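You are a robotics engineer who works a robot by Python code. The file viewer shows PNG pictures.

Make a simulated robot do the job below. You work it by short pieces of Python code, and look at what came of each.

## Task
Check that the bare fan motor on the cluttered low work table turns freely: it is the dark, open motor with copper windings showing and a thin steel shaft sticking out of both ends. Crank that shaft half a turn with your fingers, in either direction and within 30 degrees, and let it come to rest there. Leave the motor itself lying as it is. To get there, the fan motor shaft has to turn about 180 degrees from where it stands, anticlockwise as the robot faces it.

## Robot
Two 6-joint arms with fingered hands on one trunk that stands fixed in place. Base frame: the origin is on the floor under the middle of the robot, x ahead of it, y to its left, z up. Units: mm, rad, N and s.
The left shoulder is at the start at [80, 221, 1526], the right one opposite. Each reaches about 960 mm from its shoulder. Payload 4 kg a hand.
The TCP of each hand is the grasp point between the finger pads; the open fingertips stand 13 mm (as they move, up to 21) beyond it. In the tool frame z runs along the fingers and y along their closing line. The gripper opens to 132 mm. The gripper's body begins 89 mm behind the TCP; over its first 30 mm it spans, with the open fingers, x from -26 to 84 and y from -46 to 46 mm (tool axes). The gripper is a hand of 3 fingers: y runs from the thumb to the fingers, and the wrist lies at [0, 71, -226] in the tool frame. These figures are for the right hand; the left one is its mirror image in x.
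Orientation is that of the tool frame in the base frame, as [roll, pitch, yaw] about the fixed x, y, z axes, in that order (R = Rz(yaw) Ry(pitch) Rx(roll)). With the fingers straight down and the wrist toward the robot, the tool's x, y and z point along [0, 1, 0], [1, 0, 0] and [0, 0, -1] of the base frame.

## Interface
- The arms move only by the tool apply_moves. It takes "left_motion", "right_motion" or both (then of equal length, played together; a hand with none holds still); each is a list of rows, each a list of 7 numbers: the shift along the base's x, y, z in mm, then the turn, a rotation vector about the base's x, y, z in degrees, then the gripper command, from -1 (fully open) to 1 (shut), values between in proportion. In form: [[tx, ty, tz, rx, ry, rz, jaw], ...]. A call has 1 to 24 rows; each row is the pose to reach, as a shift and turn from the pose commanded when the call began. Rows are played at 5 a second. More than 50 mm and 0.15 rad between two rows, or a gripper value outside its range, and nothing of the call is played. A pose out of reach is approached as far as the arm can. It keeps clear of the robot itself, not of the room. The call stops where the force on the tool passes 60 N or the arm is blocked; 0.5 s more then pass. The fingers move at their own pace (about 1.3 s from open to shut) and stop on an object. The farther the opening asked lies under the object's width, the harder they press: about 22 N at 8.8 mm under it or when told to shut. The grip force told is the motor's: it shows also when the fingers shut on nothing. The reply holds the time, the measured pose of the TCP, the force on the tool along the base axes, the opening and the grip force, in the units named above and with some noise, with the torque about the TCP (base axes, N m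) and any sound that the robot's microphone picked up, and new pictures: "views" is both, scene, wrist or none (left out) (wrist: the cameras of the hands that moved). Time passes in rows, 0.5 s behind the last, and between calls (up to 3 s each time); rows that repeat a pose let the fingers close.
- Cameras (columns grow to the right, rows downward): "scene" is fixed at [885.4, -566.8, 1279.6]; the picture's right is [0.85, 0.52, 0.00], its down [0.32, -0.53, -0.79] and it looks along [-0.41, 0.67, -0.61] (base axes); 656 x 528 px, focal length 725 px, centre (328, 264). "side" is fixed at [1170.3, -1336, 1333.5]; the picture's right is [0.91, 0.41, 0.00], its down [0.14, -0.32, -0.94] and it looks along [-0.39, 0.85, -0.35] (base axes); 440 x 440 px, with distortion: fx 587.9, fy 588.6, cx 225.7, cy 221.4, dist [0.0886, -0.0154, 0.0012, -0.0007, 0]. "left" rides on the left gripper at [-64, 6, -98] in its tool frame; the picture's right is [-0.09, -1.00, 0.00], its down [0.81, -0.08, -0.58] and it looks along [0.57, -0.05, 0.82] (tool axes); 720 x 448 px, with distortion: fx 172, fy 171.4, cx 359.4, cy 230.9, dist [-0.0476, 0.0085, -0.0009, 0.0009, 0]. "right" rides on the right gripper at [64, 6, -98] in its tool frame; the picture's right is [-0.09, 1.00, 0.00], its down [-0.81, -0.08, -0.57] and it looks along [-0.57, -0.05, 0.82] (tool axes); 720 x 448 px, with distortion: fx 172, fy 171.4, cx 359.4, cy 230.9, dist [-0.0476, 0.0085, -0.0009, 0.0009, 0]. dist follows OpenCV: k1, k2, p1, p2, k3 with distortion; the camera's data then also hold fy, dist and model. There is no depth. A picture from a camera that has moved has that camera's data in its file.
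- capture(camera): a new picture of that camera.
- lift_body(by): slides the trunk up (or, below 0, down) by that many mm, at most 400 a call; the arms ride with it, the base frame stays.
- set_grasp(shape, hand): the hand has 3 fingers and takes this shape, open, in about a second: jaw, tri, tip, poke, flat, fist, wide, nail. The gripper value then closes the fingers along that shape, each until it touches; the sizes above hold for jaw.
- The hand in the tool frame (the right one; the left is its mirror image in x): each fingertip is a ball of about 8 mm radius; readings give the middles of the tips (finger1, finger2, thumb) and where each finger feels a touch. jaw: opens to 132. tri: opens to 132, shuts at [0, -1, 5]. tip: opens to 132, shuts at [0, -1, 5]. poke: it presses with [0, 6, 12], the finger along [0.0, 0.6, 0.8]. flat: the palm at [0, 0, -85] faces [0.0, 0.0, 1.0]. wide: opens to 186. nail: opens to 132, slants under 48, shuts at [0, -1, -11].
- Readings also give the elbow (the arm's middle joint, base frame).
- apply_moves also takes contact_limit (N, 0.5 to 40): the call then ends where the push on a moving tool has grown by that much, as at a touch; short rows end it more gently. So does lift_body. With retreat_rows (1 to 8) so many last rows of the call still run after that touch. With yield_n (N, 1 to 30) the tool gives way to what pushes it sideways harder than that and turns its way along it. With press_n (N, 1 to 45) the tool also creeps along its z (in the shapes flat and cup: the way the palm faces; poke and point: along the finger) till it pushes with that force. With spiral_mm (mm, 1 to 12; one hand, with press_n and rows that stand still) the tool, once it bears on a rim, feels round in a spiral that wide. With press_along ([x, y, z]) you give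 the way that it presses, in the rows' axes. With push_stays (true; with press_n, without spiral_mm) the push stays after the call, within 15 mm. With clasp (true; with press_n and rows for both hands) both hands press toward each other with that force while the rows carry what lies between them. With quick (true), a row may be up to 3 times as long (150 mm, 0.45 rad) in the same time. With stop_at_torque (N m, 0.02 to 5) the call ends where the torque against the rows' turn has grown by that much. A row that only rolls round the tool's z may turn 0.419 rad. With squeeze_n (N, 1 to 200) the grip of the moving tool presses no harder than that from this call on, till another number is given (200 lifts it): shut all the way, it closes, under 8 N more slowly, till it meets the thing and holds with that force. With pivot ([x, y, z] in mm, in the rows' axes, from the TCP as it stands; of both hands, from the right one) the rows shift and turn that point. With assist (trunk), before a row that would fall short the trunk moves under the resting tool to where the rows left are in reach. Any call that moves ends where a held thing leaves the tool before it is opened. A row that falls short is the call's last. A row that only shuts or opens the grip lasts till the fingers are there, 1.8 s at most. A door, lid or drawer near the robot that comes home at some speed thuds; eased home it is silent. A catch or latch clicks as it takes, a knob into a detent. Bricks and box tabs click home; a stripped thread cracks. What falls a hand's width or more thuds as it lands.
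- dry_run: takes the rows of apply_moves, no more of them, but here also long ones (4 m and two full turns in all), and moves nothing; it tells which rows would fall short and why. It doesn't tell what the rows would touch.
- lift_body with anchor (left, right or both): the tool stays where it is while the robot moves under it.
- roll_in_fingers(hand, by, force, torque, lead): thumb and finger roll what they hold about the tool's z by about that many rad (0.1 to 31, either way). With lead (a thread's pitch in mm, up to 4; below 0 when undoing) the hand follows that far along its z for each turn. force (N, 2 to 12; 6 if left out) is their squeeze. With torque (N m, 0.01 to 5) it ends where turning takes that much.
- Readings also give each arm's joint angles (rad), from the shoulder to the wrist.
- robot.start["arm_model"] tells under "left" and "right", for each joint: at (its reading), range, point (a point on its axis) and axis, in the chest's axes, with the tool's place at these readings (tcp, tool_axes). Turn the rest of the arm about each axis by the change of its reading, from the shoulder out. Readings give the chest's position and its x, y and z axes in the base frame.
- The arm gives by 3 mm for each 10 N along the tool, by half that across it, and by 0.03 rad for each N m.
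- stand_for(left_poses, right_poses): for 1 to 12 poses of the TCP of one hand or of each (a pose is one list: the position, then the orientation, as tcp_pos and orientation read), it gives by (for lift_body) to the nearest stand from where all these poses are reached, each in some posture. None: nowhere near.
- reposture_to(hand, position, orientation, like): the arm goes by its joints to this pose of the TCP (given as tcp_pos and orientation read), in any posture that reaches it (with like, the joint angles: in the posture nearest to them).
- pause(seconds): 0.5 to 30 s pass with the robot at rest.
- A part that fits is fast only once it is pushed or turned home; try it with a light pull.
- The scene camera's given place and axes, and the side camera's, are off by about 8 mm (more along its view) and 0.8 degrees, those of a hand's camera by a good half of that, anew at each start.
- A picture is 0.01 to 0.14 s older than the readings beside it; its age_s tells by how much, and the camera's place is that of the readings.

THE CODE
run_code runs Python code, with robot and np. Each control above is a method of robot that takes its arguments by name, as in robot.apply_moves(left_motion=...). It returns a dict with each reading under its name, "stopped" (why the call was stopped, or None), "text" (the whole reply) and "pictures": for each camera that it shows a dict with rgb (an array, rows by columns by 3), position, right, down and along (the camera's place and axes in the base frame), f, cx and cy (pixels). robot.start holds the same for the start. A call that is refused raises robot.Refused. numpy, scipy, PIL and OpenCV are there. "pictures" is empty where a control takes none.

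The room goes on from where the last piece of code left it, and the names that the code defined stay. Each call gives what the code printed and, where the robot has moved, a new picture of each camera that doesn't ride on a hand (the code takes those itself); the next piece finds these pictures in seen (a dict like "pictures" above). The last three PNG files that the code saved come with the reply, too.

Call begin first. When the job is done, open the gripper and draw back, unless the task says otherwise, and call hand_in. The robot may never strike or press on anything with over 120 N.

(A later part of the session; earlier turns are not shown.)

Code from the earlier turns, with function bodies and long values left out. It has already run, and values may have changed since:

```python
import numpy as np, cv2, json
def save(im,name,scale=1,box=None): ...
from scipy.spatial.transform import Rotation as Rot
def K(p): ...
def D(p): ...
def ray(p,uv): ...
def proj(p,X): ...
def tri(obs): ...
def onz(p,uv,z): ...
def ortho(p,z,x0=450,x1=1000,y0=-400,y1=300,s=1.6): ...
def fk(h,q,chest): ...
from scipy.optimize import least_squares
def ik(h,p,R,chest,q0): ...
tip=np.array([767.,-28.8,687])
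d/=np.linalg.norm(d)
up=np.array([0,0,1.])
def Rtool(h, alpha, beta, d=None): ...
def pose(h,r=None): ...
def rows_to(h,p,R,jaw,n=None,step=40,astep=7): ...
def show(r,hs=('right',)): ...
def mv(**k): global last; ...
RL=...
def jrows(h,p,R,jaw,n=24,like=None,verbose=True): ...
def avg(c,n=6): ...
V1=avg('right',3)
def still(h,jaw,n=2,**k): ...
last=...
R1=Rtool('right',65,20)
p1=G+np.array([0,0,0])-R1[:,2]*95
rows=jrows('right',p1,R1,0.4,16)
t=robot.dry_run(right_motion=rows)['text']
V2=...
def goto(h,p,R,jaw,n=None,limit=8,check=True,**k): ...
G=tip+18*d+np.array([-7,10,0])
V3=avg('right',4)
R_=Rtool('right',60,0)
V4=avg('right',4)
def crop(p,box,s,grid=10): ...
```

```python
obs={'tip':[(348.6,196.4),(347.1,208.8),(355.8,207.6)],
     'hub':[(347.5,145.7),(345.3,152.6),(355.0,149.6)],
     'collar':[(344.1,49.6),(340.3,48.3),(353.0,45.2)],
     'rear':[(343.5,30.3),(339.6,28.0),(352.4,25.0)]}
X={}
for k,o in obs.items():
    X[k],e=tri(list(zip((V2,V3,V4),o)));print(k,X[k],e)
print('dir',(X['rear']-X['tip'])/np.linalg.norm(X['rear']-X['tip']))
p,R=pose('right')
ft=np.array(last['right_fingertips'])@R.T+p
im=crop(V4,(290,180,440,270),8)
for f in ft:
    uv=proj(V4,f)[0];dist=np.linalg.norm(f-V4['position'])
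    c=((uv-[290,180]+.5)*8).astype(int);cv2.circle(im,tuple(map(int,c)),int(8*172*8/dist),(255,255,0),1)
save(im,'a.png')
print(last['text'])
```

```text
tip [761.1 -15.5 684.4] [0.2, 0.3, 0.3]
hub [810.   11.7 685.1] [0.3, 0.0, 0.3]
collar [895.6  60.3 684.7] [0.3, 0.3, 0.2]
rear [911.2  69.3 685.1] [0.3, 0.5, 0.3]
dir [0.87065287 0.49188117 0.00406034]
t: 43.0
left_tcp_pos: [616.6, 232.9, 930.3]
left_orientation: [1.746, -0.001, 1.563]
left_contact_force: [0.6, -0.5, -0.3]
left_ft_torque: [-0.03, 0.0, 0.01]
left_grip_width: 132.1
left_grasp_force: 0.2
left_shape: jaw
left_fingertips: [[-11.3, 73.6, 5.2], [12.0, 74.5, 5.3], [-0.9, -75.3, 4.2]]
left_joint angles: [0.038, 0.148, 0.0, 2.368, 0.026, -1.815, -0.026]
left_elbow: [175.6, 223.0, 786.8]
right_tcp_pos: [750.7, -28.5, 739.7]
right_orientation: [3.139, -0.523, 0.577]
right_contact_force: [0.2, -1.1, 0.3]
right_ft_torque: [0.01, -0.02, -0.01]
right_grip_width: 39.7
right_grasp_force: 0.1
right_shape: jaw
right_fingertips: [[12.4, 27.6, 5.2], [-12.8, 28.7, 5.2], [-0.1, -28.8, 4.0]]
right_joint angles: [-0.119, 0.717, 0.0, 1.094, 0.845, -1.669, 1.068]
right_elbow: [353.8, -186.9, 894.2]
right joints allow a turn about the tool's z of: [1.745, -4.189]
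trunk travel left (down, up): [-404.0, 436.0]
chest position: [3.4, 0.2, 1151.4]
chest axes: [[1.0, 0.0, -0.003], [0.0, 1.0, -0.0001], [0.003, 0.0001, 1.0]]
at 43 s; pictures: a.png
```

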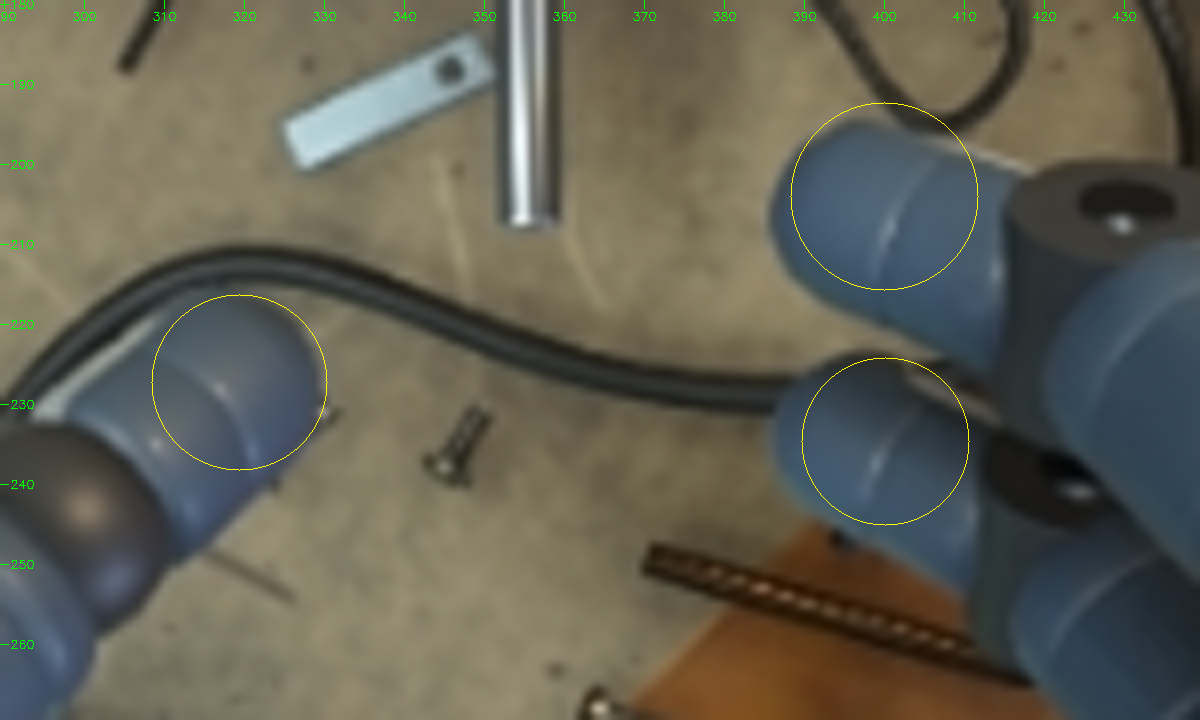

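```python
tip=np.array([761.1,-15.5,684.7]);d=np.array([.8707,.4919,0]);d/=np.linalg.norm(d);n_=np.cross(up,d)
print('table',tri([(V2,(333,179)),(V4,(345.7,188.2))]))
def Raz(az,tilt,roll):
    az,t,r=np.radians([az,tilt,roll])
    z=np.array([np.cos(az)*np.cos(t),np.sin(az)*np.cos(t),-np.sin(t)]);l=np.array([-np.sin(az),np.cos(az),0]);dn=np.cross(l,z)
    x=l*np.cos(r)+dn*np.sin(r);return np.array([x,np.cross(z,x),z]).T
HS=[((12,20,5),9),((-12,20,5),9),((0,-20,4),9),((12,48,-25),12),((-12,48,-25),12),((0,-50,-30),12),((14,32,-100),15),((-14,32,-100),15),((14,-32,-100),15),((-14,-32,-100),15),((14,-32,-125),15),((-14,-32,-125),15),((64,6,-105),25),((0,26,-172),48),((0,71,-226),65)]
def spheres(p,R):
    for c,r in HS:
        w=p+R@np.array(c);print(c,w.round(),'low',round(w[2]-r),'ax',round((w-tip)@d),'lat',round((w-tip)@n_))
RE=Raz(45,18,30);C=tip-100*d+np.array([0,0,38]);pE=C-RE@np.array([64,6,-98])
print(pE);spheres(pE,RE)
print(ik('right',pE,RE,np.array(last['chest position']),[-.4,.3,0,1.2,-.3,-.6,0]))
```

```text
table (array([775.4,   7.2, 657.8]), [0.2, 0.2])
[787.10852692 -34.23937829 717.90830845]
(12, 20, 5) [779. -14. 727.] low 718 ax 16 lat -7
(-12, 20, 5) [796. -26. 739.] low 730 ax 25 lat -26
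(0, -20, 4) [793. -42. 700.] low 691 ax 15 lat -39
(12, 48, -25) [754. -19. 759.] low 747 ax -8 lat 1
(-12, 48, -25) [771. -31. 771.] low 759 ax 1 lat -18
(0, -50, -30) [775. -82. 686.] low 674 ax -20 lat -64
(14, 32, -100) [704. -77. 769.] low 754 ax -80 lat -26
(-14, 32, -100) [725. -91. 782.] low 767 ax -69 lat -48
(14, -32, -100) [ 715. -112.  716.] low 701 ax -88 lat -61
(-14, -32, -100) [ 735. -126.  729.] low 714 ax -77 lat -83
(14, -32, -125) [ 698. -129.  724.] low 709 ax -110 lat -68
(-14, -32, -125) [ 718. -143.  737.] low 722 ax -100 lat -90
(64, 6, -105) [669. -69. 725.] low 700 ax -106 lat -2
(0, 26, -172) [ 667. -136.  792.] low 744 ax -141 lat -59
(0, 71, -226) [ 623. -148.  846.] low 781 ax -185 lat -47
(array([-0.13334053,  0.47004637,  0.        ,  1.24098586,  0.0969815 ,
       -1.02135564, -0.98218111]), np.float64(2.2460520586358335e-12))
at 43 s; pictures: none, as the robot has not moved
```

```python
p,R=pose('right')
goto('right',p+[0,0,55],R,0.7)
pE2=pE+[-6,-3,12]
goto('right',pE2+[-15,0,70],RE,0.7,n=24)
V5=avg('right',4)
goto('right',pE2,RE,0.7)
V6=avg('right',8)
save(V6,'a.png',2)
u=proj(V6,tip)[0].astype(int);print(u)
save(crop(V6,(u[0]-60,u[1]-60,u[0]+60,u[1]+60),9),'b.png')
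```

```text
t 45.9 stopped None
right [750.1, -27.1, 793.3] [3.139, -0.523, 0.577] F [-0.9, 0.4, -0.4] T [0.0, -0.03, -0.04] w 20.4 g 0.0 [[12.0, 17.9, 4.5], [-11.9, 17.9, 4.9], [0.6, -18.8, 4.2]] [-0.119, 0.752, 0.0, 1.192, 0.859, -1.759, 1.171]
t 51.2 stopped None
right [766.4, -37.0, 801.5] [1.934, 0.496, 2.533] F [0.2, -0.1, -0.7] T [0.0, 0.01, -0.01] w 20.4 g 0.1 [[12.0, 17.9, 4.5], [-11.9, 17.9, 4.9], [0.6, -18.8, 4.2]] [-0.134, 0.447, 0.0, 1.538, 0.08, -1.29, -0.953]
t 55.2 stopped None
right [781.2, -37.5, 731.8] [1.934, 0.496, 2.541] F [-0.5, -0.3, 0.5] T [0.04, -0.01, 0.04] w 20.4 g 0.0 [[12.0, 17.9, 4.5], [-11.9, 17.9, 4.9], [0.6, -18.8, 4.2]] [-0.129, 0.454, 0.0, 1.316, 0.099, -1.077, -0.986]
[313 151]
at 55 s; pictures: scene, side, a.png, b.png
```

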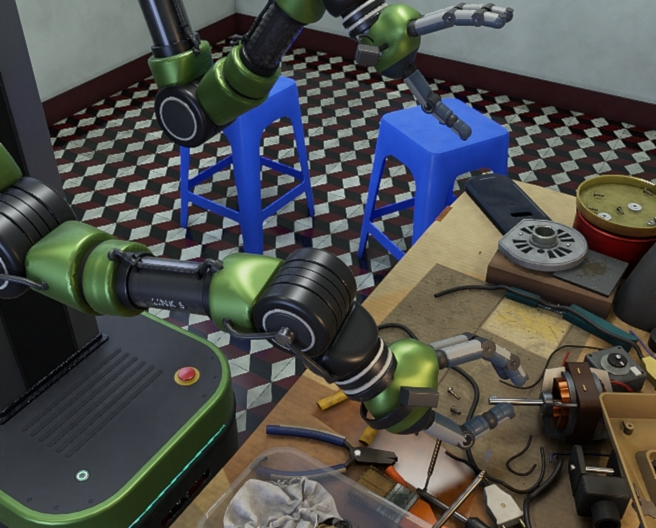

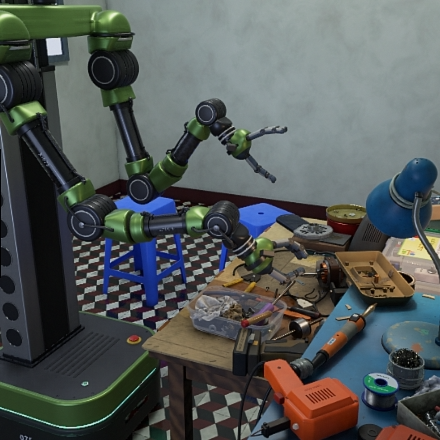

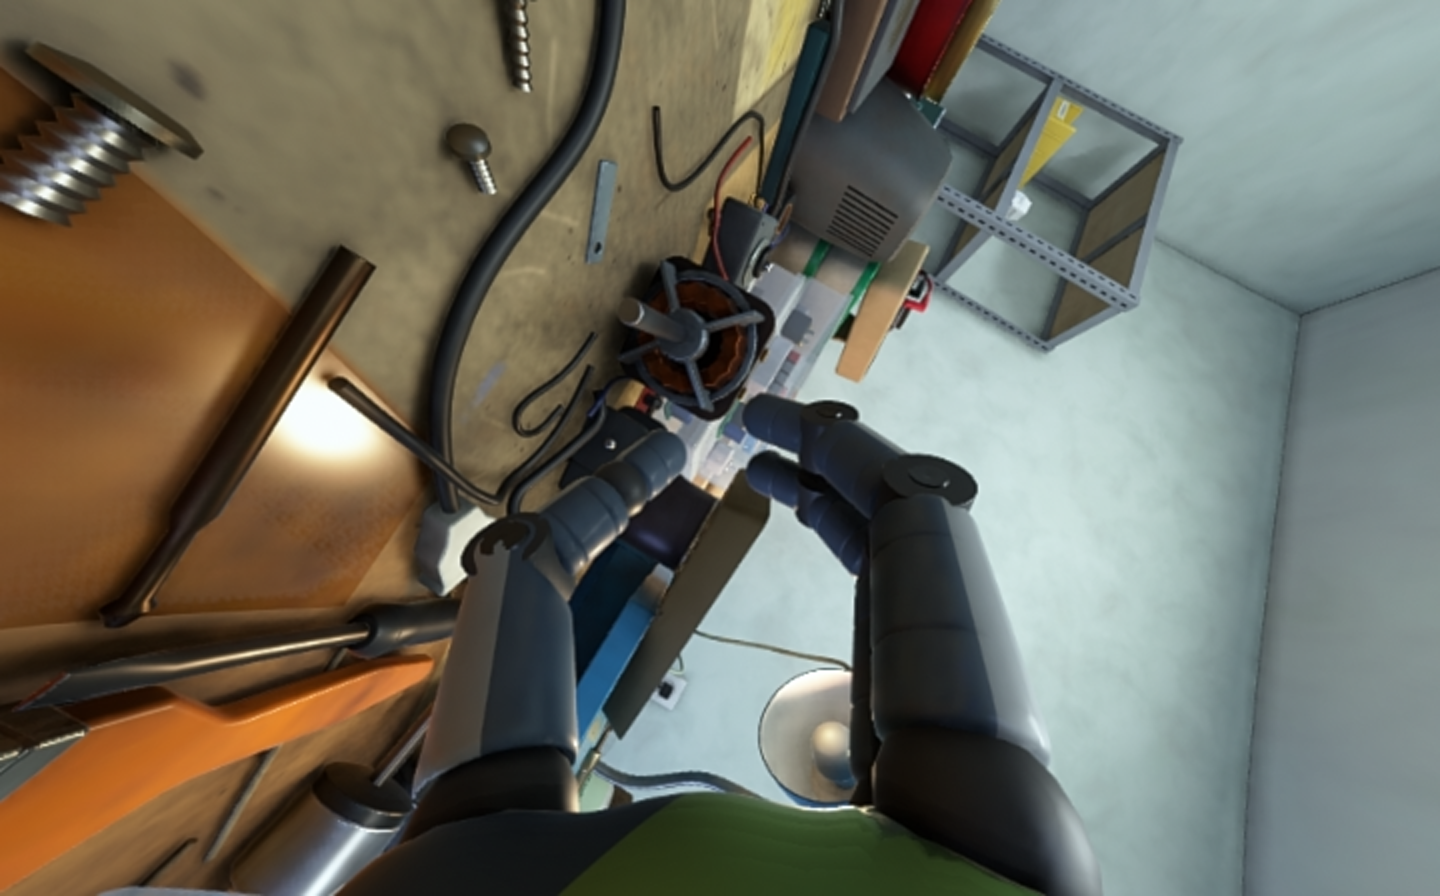

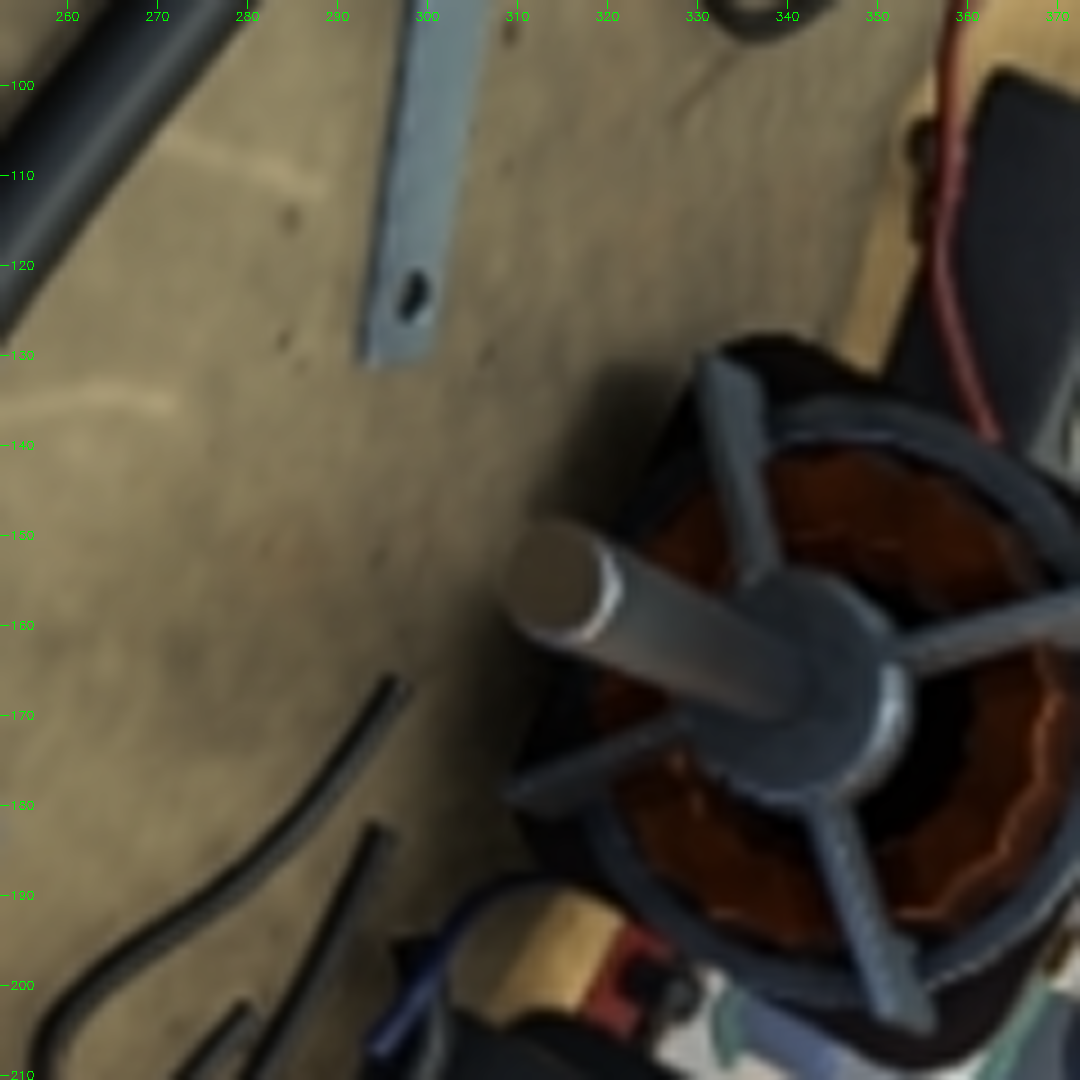

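```python
goto('right',pE2+[-15,0,70],RE,0.7)
views=[V1,V2,V3,V4,V5,V6]
x0,x1,y0,y1,sc=600,900,-150,200,3
def orth2(p,z=656):
    W=int((y1-y0)*sc);H=int((x1-x0)*sc)
    X,Y=np.meshgrid(x1-np.arange(H)/sc,y1-np.arange(W)/sc,indexing='ij')
    pts=np.stack([X.ravel(),Y.ravel(),np.full(X.size,z)],1)
    R=np.array([p['right'],p['down'],p['along']]);C=(pts-p['position'])@R.T
    a=C[:,0]/C[:,2];b=C[:,1]/C[:,2];r2=a*a+b*b;k=D(p);f=1+k[0]*r2+k[1]*r2*r2
    u=(a*f+2*k[2]*a*b+k[3]*(r2+2*a*a))*p['f']+p['cx'];v=(b*f+k[2]*(r2+2*b*b)+2*k[3]*a*b)*p.get('fy',p['f'])+p['cy']
    u[C[:,2]<=0]=-10
    return cv2.remap(np.ascontiguousarray(p['rgb']),u.reshape(H,W).astype('f4'),v.reshape(H,W).astype('f4'),cv2.INTER_CUBIC)
O=[orth2(v) for v in views]
save(np.vstack([np.hstack(O[:3]),np.hstack(O[3:])]),'a.png',0.55)
g=lambda im:(255*(im/255.)**0.45).astype(np.uint8)
save(np.hstack([g(crop(V6,(300,125,390,215),8)),g(crop(V4,(310,80,400,170),8))]),'b.png')
```

```text
t 58.5 stopped None
right [767.2, -36.9, 797.8] [1.927, 0.497, 2.526] F [-0.6, 0.5, -0.3] T [-0.02, 0.01, 0.0] w 20.4 g 0.0 [[12.0, 17.9, 4.5], [-11.9, 17.9, 4.9], [0.6, -18.8, 4.2]] [-0.133, 0.447, 0.0, 1.524, 0.086, -1.272, -0.955]
at 59 s; pictures: scene, side, a.png, b.png
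```

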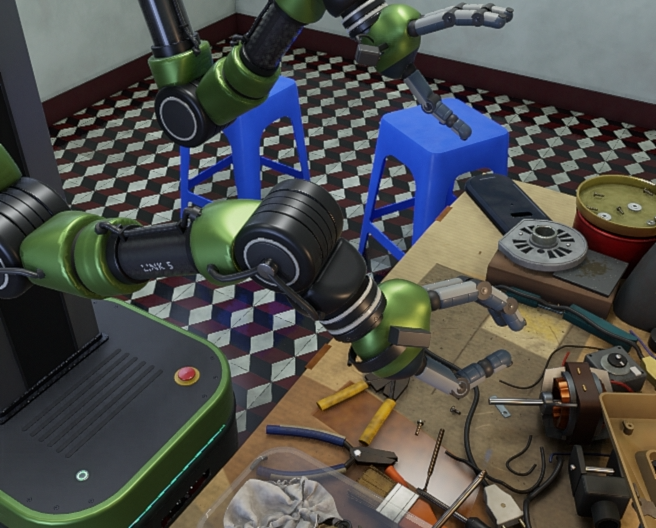

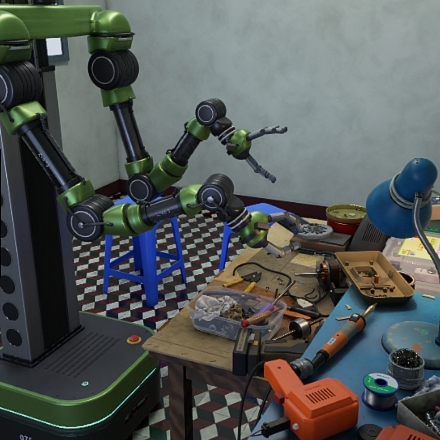

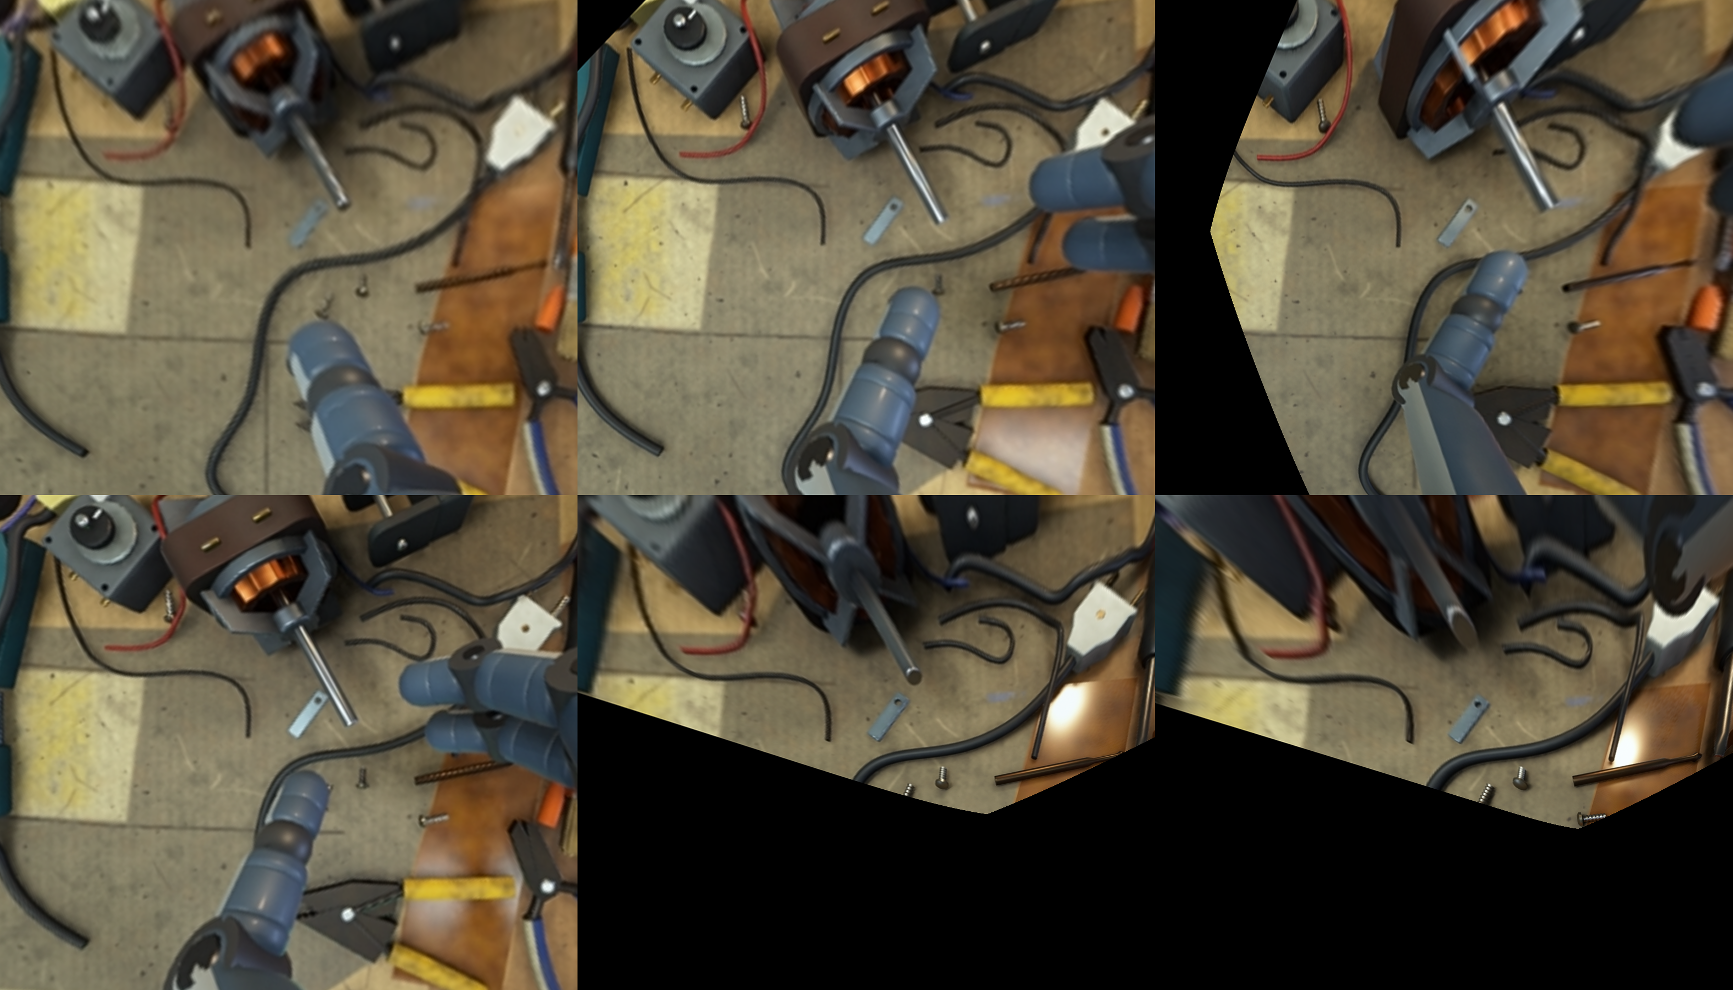

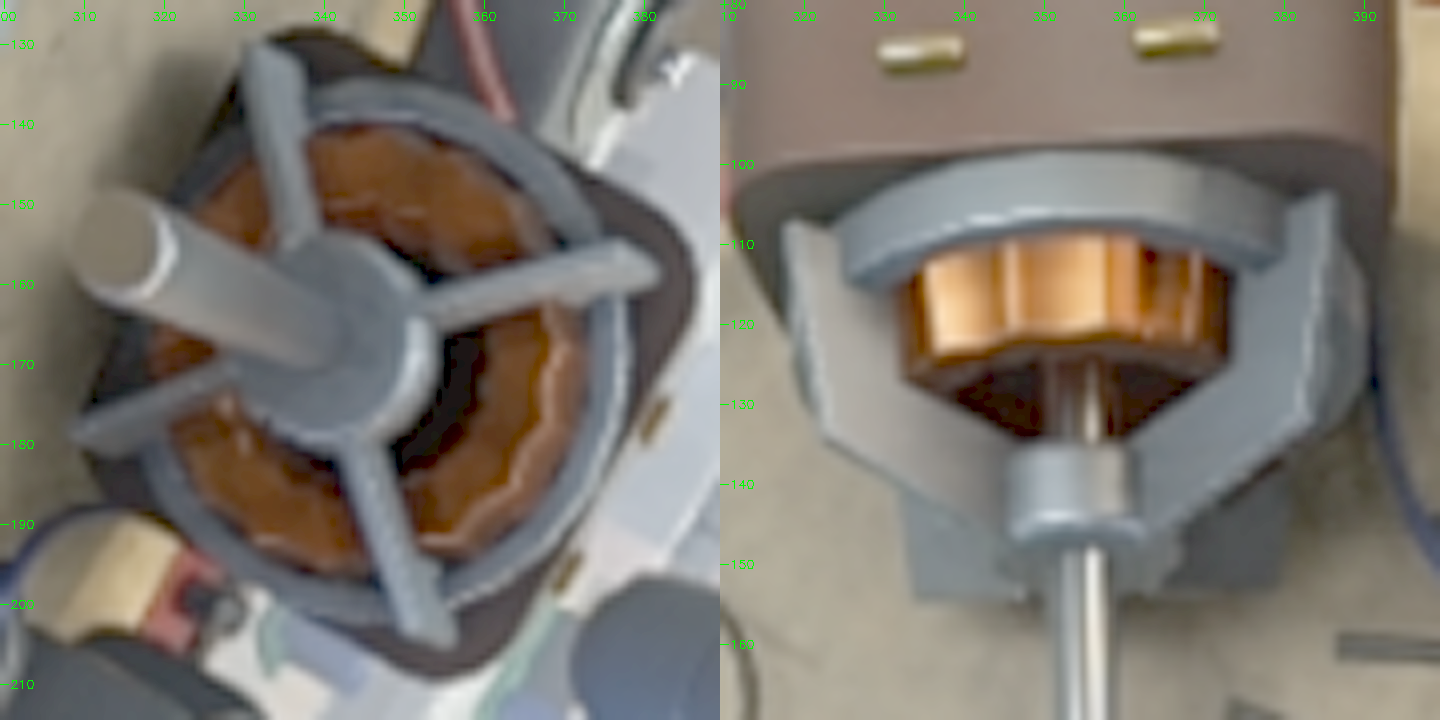

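```python
def hp(im):
    g=cv2.cvtColor(im,cv2.COLOR_RGB2GRAY).astype('f4');return cv2.GaussianBlur(g,(0,0),1.5)-cv2.GaussianBlur(g,(0,0),10)
Hs=[hp(o) for o in O]
ref=3
cs=cv2.goodFeaturesToTrack(Hs[ref],400,0.004,22,blockSize=15)[:,0].astype(int)
tracks=[]
w=22;sr=20
def o2w(c,r): return np.array([x1-r/sc,y1-c/sc,656.])
for c,r in cs:
    if min(c,r)<w+sr or c>Hs[0].shape[1]-w-sr-1 or r>Hs[0].shape[0]-w-sr-1: continue
    T=Hs[ref][r-w:r+w+1,c-w:c+w+1];tr={ref:proj(views[ref],o2w(c,r))[0]}
    for i in range(len(views)):
        if i==ref: continue
        if (O[i][r-w:r+w+1,c-w:c+w+1].sum(2)==0).mean()>0.02: continue
        m=cv2.matchTemplate(Hs[i][r-w-sr:r+w+sr+1,c-w-sr:c+w+sr+1],T,cv2.TM_CCOEFF_NORMED)
        _,mx,_,(a,b)=cv2.minMaxLoc(m)
        if mx<0.8 or min(a,b)==0 or max(a,b)==2*sr: continue
        da=.5*(m[b,a-1]-m[b,a+1])/(m[b,a-1]-2*mx+m[b,a+1]);db=.5*(m[b-1,a]-m[b+1,a])/(m[b-1,a]-2*mx+m[b+1,a])
        tr[i]=proj(views[i],o2w(c+a-sr+da,r+b-sr+db))[0]
    if len(tr)>=3: tracks.append((o2w(c,r),tr))
print(len(tracks),[sum(i in t for _,t in tracks) for i in range(6)])
for k,o in obs.items():
    tr={1:np.array(o[0]),2:np.array(o[1]),3:np.array(o[2])}
    if k=='tip': tr[5]=np.array([315.2,155.2])
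    tracks.append((X[k].copy(),tr))
def corr(p,e,ev=np.zeros(6)):
    Rm=np.array([p['right'],p['down'],p['along']]).T
    u,_,vt=np.linalg.svd(Rm);Rm=u@vt
    q=dict(p);q['position']=p['position']+Rm@(e[:3]+ev[:3]);R2=Rm@Rot.from_rotvec(np.radians(e[3:6]+ev[3:])).as_matrix()
    q['right'],q['down'],q['along']=R2.T;return q
from scipy.sparse import lil_matrix
def BA(views,tracks):
    nv=len(views);N=len(tracks)
    idx=[[j for j,(_,t) in enumerate(tracks) if i in t] for i in range(nv)]
    uv=[np.array([tracks[j][1][i] for j in idx[i]]) for i in range(nv)]
    def res(x):
        e=x[:6];ev=x[6:6+6*nv].reshape(nv,6);Xs=x[6+6*nv:].reshape(N,3);out=[]
        for i in range(nv):
            r=(proj(corr(views[i],e,ev[i]),Xs[idx[i]])-uv[i])/0.35
            nr=np.linalg.norm(r,axis=1,keepdims=True)+1e-9
            out.append((r*np.sqrt(2*np.log1p(nr**2/2))/nr).ravel())
        out+= [e/np.array([3,3,4,.5,.5,.5]),(ev/np.array([.5,.5,.5,.15,.15,.15])).ravel()]
        return np.concatenate(out)
    s=least_squares(res,np.r_[np.zeros(6+6*nv),np.concatenate([t[0] for t in tracks])],max_nfev=60)
    cov=np.linalg.inv(s.jac.T@s.jac)
    return s.x[:6],s.x[6:6+6*nv].reshape(nv,6),s.x[6+6*nv:].reshape(N,3),np.sqrt(np.diag(cov)),np.sqrt(np.mean(s.fun**2))
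E,EV,Xs,sd,rms=BA(views,tracks)
print('E',E.round(2),sd[:6].round(2),'rms',rms);print(EV.round(2));print(Xs[-4:].round(1),sd[-12:].round(2));print('table z',np.percentile(Xs[:-4,2],[10,25,50,75]))
```

```text
165 [154, 160, 101, 165, 61, 45]
E [ 1.3  -3.61  0.62 -0.33 -0.33 -0.26] [0.62 0.79 0.75 0.13 0.17 0.14] rms 0.5570467535995819
[[ 0.57 -0.5   0.21 -0.01  0.09  0.08]
 [ 0.15 -0.32  0.36  0.01 -0.02 -0.03]
 [-0.11  0.47 -0.46  0.14 -0.1   0.04]
 [-0.4   0.2   0.07  0.    0.02  0.02]
 [ 0.22 -0.21 -0.08 -0.12 -0.04 -0.12]
 [-0.39  0.26 -0.09 -0.06  0.02 -0.02]]
[[763.2 -14.2 684.7]
 [811.8  12.8 685. ]
 [896.2  61.2 684.5]
 [911.5  70.1 685. ]] [0.62 0.59 0.82 0.67 0.62 0.97 0.91 0.71 1.   0.97 0.74 1.02]
table z [649.87675962 649.98789492 650.2605552  651.58014705]
at 59 s; pictures: none, as the robot has not moved
```

```python
tip=np.array([763.2,-14.2,684.9]);d=np.array([148.3,84.3,0]);d/=np.linalg.norm(d);n_=np.cross(up,d)
G=tip+19*d;ZT=4.0
def gp(al,be,G_=None,back=0):
    R=Rtool('right',al,be);return (G if G_ is None else G_)-R[:,2]*(ZT+back),R
for ch in [1100,1050,1000,950]:
  for al in [68,72,76,80]:
    s=[]
    for be in [-18,-3,12,42]:
        p,R=gp(al,be);q,e=ik('right',p,R,np.array([3.2,0,ch]),[-.2,.9,0,.9,.6,-1.6,1])
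        s.append(f'b{be}: e{e:.1f} el{q[3]:.2f} w{q[5]:.2f}')
    print(ch,al,' | '.join(s))
```

```text
1100 68 b-18: e7.1 el0.21 w-1.53 | b-3: e0.0 el0.65 w-1.57 | b12: e0.0 el0.87 w-1.57 | b42: e0.0 el1.00 w-1.48
1100 72 b-18: e15.0 el0.21 w-1.54 | b-3: e0.0 el0.45 w-1.55 | b12: e0.0 el0.75 w-1.58 | b42: e0.0 el0.90 w-1.49
1100 76 b-18: e23.2 el0.21 w-1.56 | b-3: e5.2 el0.21 w-1.49 | b12: e0.0 el0.60 w-1.56 | b42: e0.0 el0.78 w-1.49
1100 80 b-18: e31.7 el0.21 w-1.57 | b-3: e14.0 el0.21 w-1.51 | b12: e0.2 el0.21 w-1.44 | b42: e0.0 el0.61 w-1.47
1050 68 b-18: e0.0 el0.42 w-1.64 | b-3: e0.0 el0.79 w-1.67 | b12: e0.0 el0.97 w-1.67 | b42: e0.0 el1.09 w-1.61
1050 72 b-18: e5.7 el0.21 w-1.61 | b-3: e0.0 el0.65 w-1.67 | b12: e0.0 el0.87 w-1.69 | b42: e0.0 el1.00 w-1.62
1050 76 b-18: e14.3 el0.21 w-1.62 | b-3: e0.0 el0.43 w-1.64 | b12: e0.0 el0.74 w-1.68 | b42: e0.0 el0.89 w-1.63
1050 80 b-18: e23.1 el0.21 w-1.64 | b-3: e6.3 el0.21 w-1.59 | b12: e0.0 el0.55 w-1.66 | b42: e0.0 el0.76 w-1.62
1000 68 b-18: e0.0 el0.62 w-1.72 | b-3: e0.0 el0.88 w-1.75 | b12: e0.0 el1.03 w-1.76 | b42: e0.0 el1.16 w-1.72
1000 72 b-18: e0.0 el0.36 w-1.71 | b-3: e0.0 el0.76 w-1.76 | b12: e0.0 el0.93 w-1.78 | b42: e0.0 el1.07 w-1.73
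1000 76 b-18: e7.6 el0.21 w-1.69 | b-3: e0.0 el0.59 w-1.75 | b12: e0.0 el0.81 w-1.78 | b42: e0.0 el0.97 w-1.74
1000 80 b-18: e16.6 el0.21 w-1.70 | b-3: e1.0 el0.21 w-1.66 | b12: e0.0 el0.66 w-1.77 | b42: e0.0 el0.85 w-1.73
950 68 b-18: e0.0 el0.72 w-1.78 | b-3: e0.0 el0.93 w-1.81 | b12: e0.0 el1.07 w-1.84 | b42: e0.0 el1.20 w-1.82
950 72 b-18: e0.0 el0.53 w-1.78 | b-3: e0.0 el0.81 w-1.83 | b12: e0.0 el0.97 w-1.86 | b42: e0.0 el1.11 w-1.83
950 76 b-18: e3.1 el0.21 w-1.74 | b-3: e0.0 el0.66 w-1.82 | b12: e0.0 el0.85 w-1.86 | b42: e0.0 el1.01 w-1.83
950 80 b-18: e12.4 el0.21 w-1.75 | b-3: e0.0 el0.40 w-1.78 | b12: e0.0 el0.71 w-1.85 | b42: e0.0 el0.90 w-1.83
at 59 s; pictures: none, as the robot has not moved
```

```python
RL2=Rot.from_euler('z',20,degrees=True).as_matrix()@Rot.from_euler('y',-15,degrees=True).as_matrix()@RL
L=jrows('left',np.array([620,400,1090]),RL2,-1,12)
t=robot.dry_run(left_motion=L)['text'];print(t)
assert 'fall short' not in t
show(mv(left_motion=L),('left',))
p,R=gp(70,10,back=75)
goto('right',p+[0,0,15],R,0.7,n=24)
last=robot.lift_body(by=-170,anchor='right');show(last,('left','right'));print(last['chest position'],last['right_elbow'],last['left_elbow'])
```

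```text
left ik [ 0.3   0.44  0.    2.38 -0.04 -1.86  0.02] 0.0 min z 943.2109963931688
every row is in reach
left fingertips at the last pose, as now bent (base frame): [[624.0, 388.0, 1165.0], [615.0, 411.0, 1165.0], [631.0, 403.0, 1017.0]]
t 61.5 stopped None
left [620.9, 399.3, 1090.2] [1.486, 0.003, 1.925] F [-0.1, 0.2, -0.4] T [0.0, -0.01, 0.02] w 132.1 g 0.0 [[-11.3, 73.6, 5.2], [12.0, 74.5, 5.3], [-0.9, -75.3, 4.2]] [0.298, 0.449, 0.0, 2.388, -0.045, -1.876, 0.021]
t 66.9 stopped None
right [749.5, -5.1, 774.0] [2.955, -0.341, 0.581] F [-1.2, 0.2, -0.1] T [-0.01, -0.01, 0.0] w 20.4 g 0.1 [[12.0, 17.9, 4.5], [-11.9, 17.9, 4.9], [0.6, -18.8, 4.2]] [-0.234, 0.808, 0.0, 1.1, 0.606, -1.74, 1.292]
t 69.9 stopped None
left [619.1, 400.1, 921.7] [1.486, 0.003, 1.926] F [-0.1, 0.1, -0.1] T [0.01, -0.01, -0.06] w 132.1 g 0.1 [[-11.3, 73.6, 5.2], [12.0, 74.5, 5.3], [-0.9, -75.3, 4.2]] [0.3, 0.442, 0.0, 2.389, -0.045, -1.871, 0.021]
right [749.9, -5.7, 774.4] [2.957, -0.341, 0.579] F [1.1, 0.8, -0.1] T [-0.02, 0.01, 0.0] w 20.4 g 0.1 [[12.0, 17.9, 4.5], [-11.9, 17.9, 4.9], [0.6, -18.8, 4.2]] [-0.234, 1.016, 0.0, 1.211, 0.663, -1.997, 1.489]
[3.0, 1.6, 984.6] [409.1, -138.9, 820.1] [267.8, 278.0, 661.5]
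at 70 s; pictures: scene, side
```

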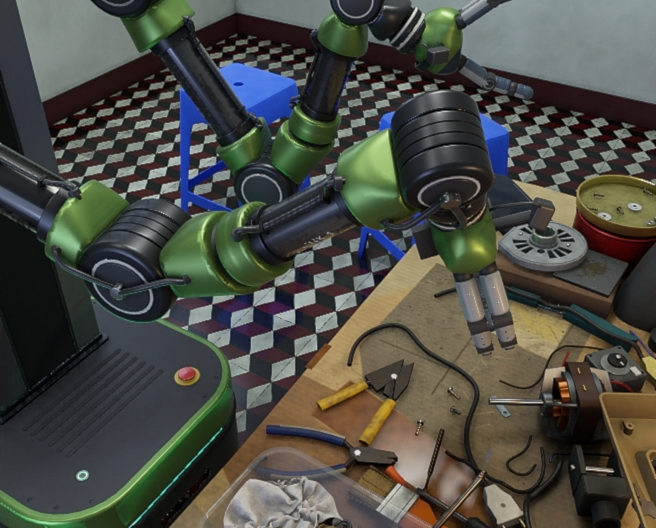

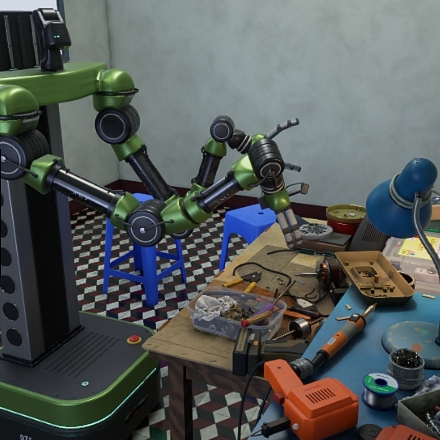

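```python
AL=70;JO=0.6
def overlay(v,s=8,half=(60,75)):
    q=corr(v,E);p,R=pose('right');ft=np.array(last['right_fingertips'])@R.T+p
    c0=proj(q,p+R[:,2]*4)[0];box=(int(c0[0]-half[0]),int(c0[1]-half[1]-25),int(c0[0]+half[0]),int(c0[1]+half[1]-25))
    im=crop(v,box,s);o=np.array(box[:2])
    f=lambda uv:tuple(int(x) for x in (uv-o+.5)*s)
    for t_ in ft: cv2.circle(im,f(proj(q,t_)[0]),int(s*172*8/np.linalg.norm(t_-q['position'])),(255,255,0),1)
    for a in (0,20,40,56):
        X_=tip+a*d;vw=np.cross(X_-q['position'],d);vw/=np.linalg.norm(vw)
        for sg in (-4,4): cv2.circle(im,f(proj(q,X_+sg*vw)[0]),2,(255,0,0),-1)
    return im
def rel():
    p,R=pose('right');return (R.T@(G-p)).round(2),(R.T@d).round(3)
p,R=gp(AL,14,back=25)
goto('right',p,R,JO,limit=4);print(rel())
W1=avg('right',4);save(overlay(W1),'a.png')
```

```text
t 73.1 stopped None
right [767.3, -5.1, 708.7] [2.882, -0.337, 0.606] F [0.5, 0.6, -0.2] T [0.0, -0.01, -0.01] w 27.1 g 0.1 [[12.5, 21.9, 5.6], [-12.0, 21.3, 5.4], [0.2, -22.2, 3.7]] [-0.255, 0.96, 0.0, 1.121, 0.552, -1.871, 1.367]
(array([ 1.92, -0.04, 26.78]), array([0.94 , 0.001, 0.341]))
at 73 s; pictures: scene, side, a.png
```

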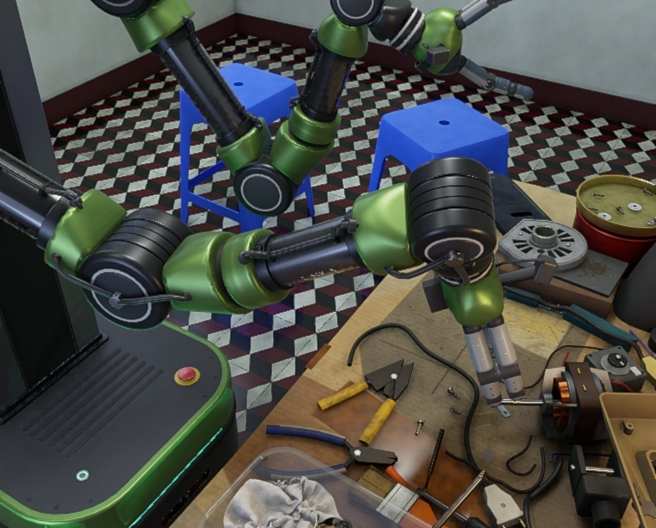

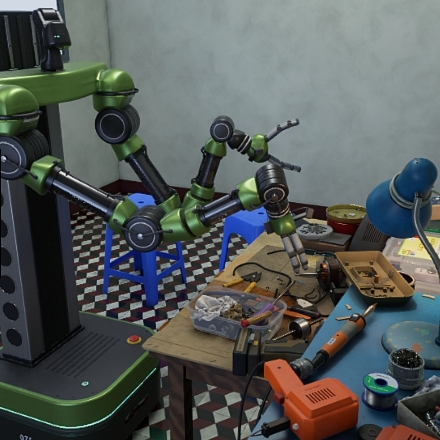

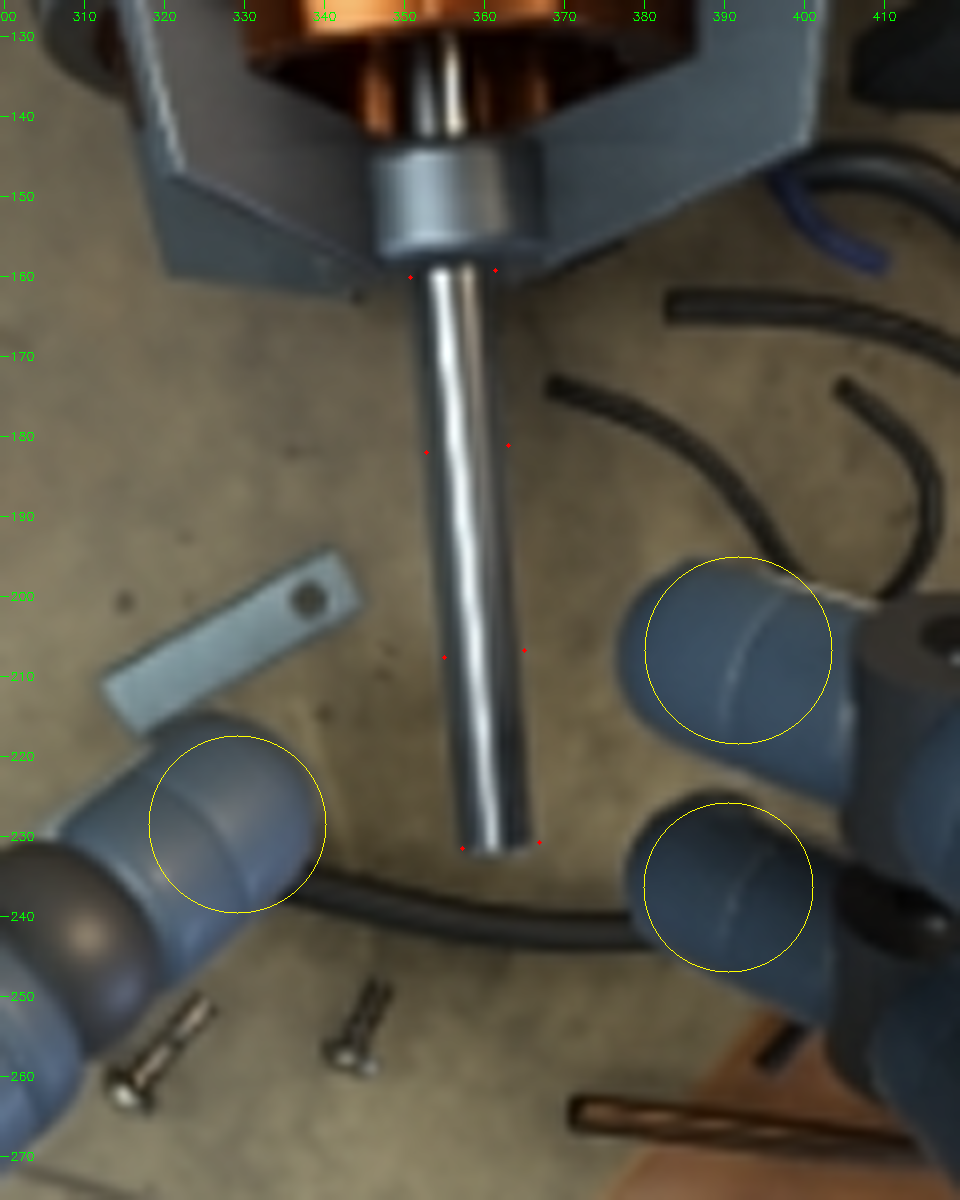

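```python
JO=0.7
REF=corr(V4,E,EV[3]);ZT0=650.
def hpo(q): return hp(orth2(q,ZT0))
HREF=hpo(REF)
REF3=corr(V3,E,EV[2]);HREF3=hpo(REF3)
flat=[x for x in Xs[:-4] if abs(x[2]-650)<2.5]
def locate(v,verbose=False):
    q=corr(v,E)
    for it in range(2):
        Oi=orth2(q,ZT0);Hh=hp(Oi);P3=[];UV=[];sr=12
        for x in flat:
            c,r=int(round((y1-x[1])*sc)),int(round((x1-x[0])*sc))
            if min(c,r)<w+sr or c>Hh.shape[1]-w-sr-1 or r>Hh.shape[0]-w-sr-1: continue
            if (Oi[r-w:r+w+1,c-w:c+w+1].sum(2)==0).mean()>0.02: continue
            m=cv2.matchTemplate(Hh[r-w-sr:r+w+sr+1,c-w-sr:c+w+sr+1],HREF[r-w:r+w+1,c-w:c+w+1],cv2.TM_CCOEFF_NORMED)
            _,mx,_,(a,b)=cv2.minMaxLoc(m)
            if mx<0.75 or min(a,b)==0 or max(a,b)==2*sr: continue
            da=.5*(m[b,a-1]-m[b,a+1])/(m[b,a-1]-2*mx+m[b,a+1]);db=.5*(m[b-1,a]-m[b+1,a])/(m[b-1,a]-2*mx+m[b+1,a])
            Xr=np.array([x1-r/sc,y1-c/sc,ZT0]);o=REF['position'];Xr=o+(Xr-o)*(x[2]-o[2])/(ZT0-o[2])
            P3.append(Xr);UV.append(proj(q,[x1-(r+b-sr+db)/sc,y1-(c+a-sr+da)/sc,ZT0])[0])
        P3=np.array(P3);UV=np.array(UV)
        s=least_squares(lambda ev:(proj(corr(v,E,ev),P3)-UV).ravel(),np.zeros(6),loss='cauchy',f_scale=0.3)
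        q=corr(v,E,s.x)
    if verbose: print(len(P3),np.median(abs(s.fun)).round(2),s.x.round(2))
    return q
def camT(q): return q['position'],np.array([q['right'],q['down'],q['along']]).T
def truepose(v,r=None):
    p,R=pose('right',r);c0,C0=camT(corr(v,E));q=locate(v);c1,C1=camT(q)
    M=C1@C0.T;return c1+M@(p-c0),M@R,q
def axis_in_tool(p,R):
    g=R.T@(G-p);a=R.T@d;g=g-a*g[0]/a[0];return g[1:].round(2)
def beta_of(R):
    y=R[:,1];return round(float(np.degrees(np.arctan2(y@up,-y@n_))),2)
def report(tag,n=3):
    v=avg('right',n);pt,Rt,q=truepose(v);p,R=pose('right')
    print(tag,'beta',beta_of(R),beta_of(Rt),'axis(y,z) by joints',axis_in_tool(p,R),'by camera',axis_in_tool(pt,Rt),'axial',round((pt-tip)@d,1),'F',last['right_contact_force'])
    return v,q
def swing(dbeta,jaw,n=None,shift=np.zeros(3),hold=0,**k):
    p,R=pose('right');n=n or int(np.ceil(abs(dbeta)/5))
    piv=R[:,2]*ZT
    rows=[[*map(float,np.array(shift)*i/n),*map(float,-d*dbeta*i/n),jaw] for i in range(1,n+1)]
    rows+= [rows[-1]]*hold
    r=mv(right_motion=rows,pivot=[float(x) for x in piv],**k)
    if r['stopped']: print(r['text']);raise RuntimeError('stopped')
    return r
p,R=gp(AL,14);goto('right',p,R,JO,limit=3)
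report('mid');W2=avg('right',4);save(overlay(W2),'a.png')
```

```text
t 74.5 stopped None
right [777.9, -5.6, 690.0] [2.879, -0.335, 0.606] F [-0.2, 0.1, -0.1] T [-0.01, -0.04, 0.01] w 20.7 g 0.0 [[11.5, 17.8, 5.5], [-12.3, 17.9, 5.4], [0.9, -19.7, 3.8]] [-0.25, 0.97, 0.0, 1.042, 0.541, -1.815, 1.326]
mid beta 14.19 14.22 axis(y,z) by joints [-1.04  5.31] by camera [-0.73  5.35] axial 16.5 F [-0.2, 0.1, -0.1]
at 75 s; pictures: scene, side, a.png
```

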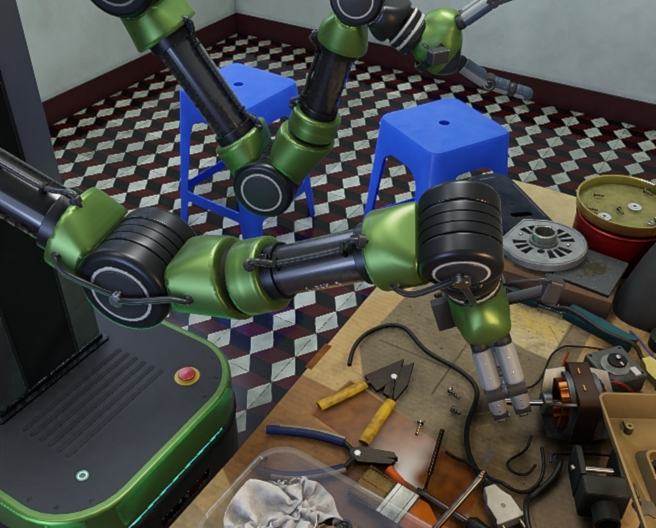

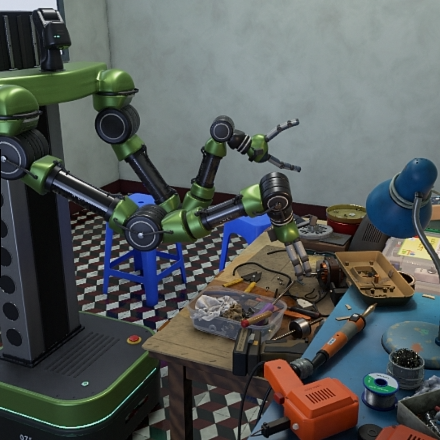

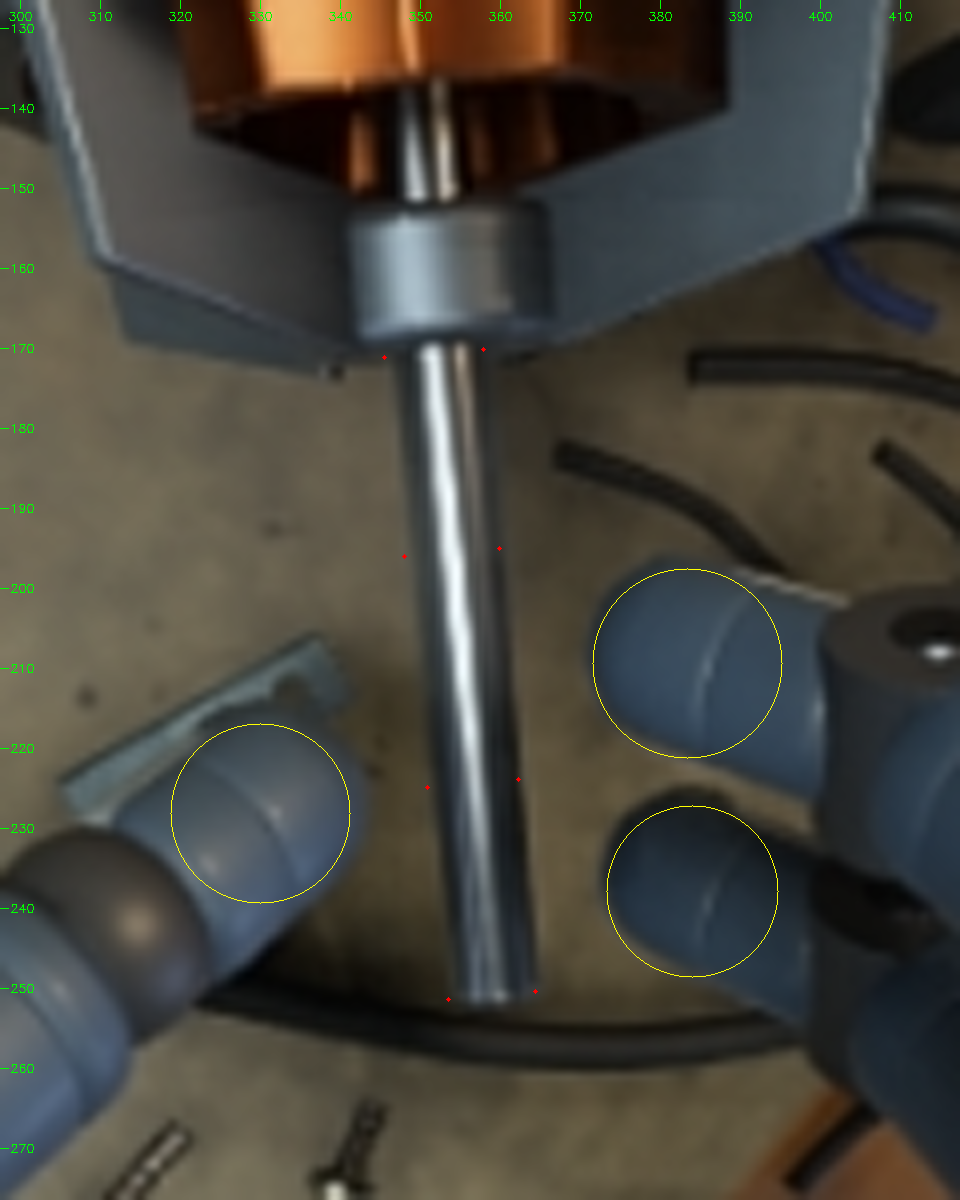

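```python
G=tip+22*d
p,R=pose('right')
sh=3*d+R[:,1]*(-0.5)+R[:,2]*1.3
mv(right_motion=[[*map(float,sh),0,0,0,JO]]*2,contact_limit=3);report('shifted')
swing(-15,JO,contact_limit=3);report('-1')
swing(-15,JO,contact_limit=3);v,q=report('-16');print(last['right_joint angles'])
A0=avg('scene',2);ims=[crop(v,(290,150,430,270),4)]
for i in range(4):
    swing(15,JO,contact_limit=3);v,q=report(str(-1+15*i));ims.append(crop(v,(290,150,430,270),4))
print(last['right_joint angles'])
save(np.hstack([ims[0],ims[2],ims[4]]),'a.png');save(A0,'b.png',2);save(v,'c.png',2)
```

```text
shifted beta 14.23 14.19 axis(y,z) by joints [-0.07  2.29] by camera [-1.    1.72] axial 20.8 F [1.0, 0.3, -0.2]
-1 beta -0.73 -0.84 axis(y,z) by joints [-0.83  3.95] by camera [-0.33  2.54] axial 19.6 F [-0.6, -0.4, 0.5]
-16 beta -15.81 -15.87 axis(y,z) by joints [-0.27  2.74] by camera [-0.43  1.9 ] axial 17.9 F [0.0, 0.8, 0.5]
[-0.098, 1.11, 0.0, 0.641, 1.045, -1.752, 1.276]
-1 beta -0.79 -0.87 axis(y,z) by joints [0.3 3.3] by camera [0.62 2.95] axial 19.3 F [0.0, 0.2, 0.3]
14 beta 13.87 13.68 axis(y,z) by joints [-0.65  4.44] by camera [-0.8   4.58] axial 19.1 F [0.4, 0.3, 0.4]
29 beta 29.15 29.03 axis(y,z) by joints [0.9  3.35] by camera [0.73 3.67] axial 19.5 F [-0.1, -0.2, 0.0]
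44 beta 43.97 43.85 axis(y,z) by joints [-0.18  5.15] by camera [-1.22  5.75] axial 19.0 F [0.7, -0.5, -0.6]
[-0.426, 0.883, 0.0, 1.141, -0.014, -1.751, 1.236]
at 83 s; pictures: scene, side, a.png, b.png, c.png
```

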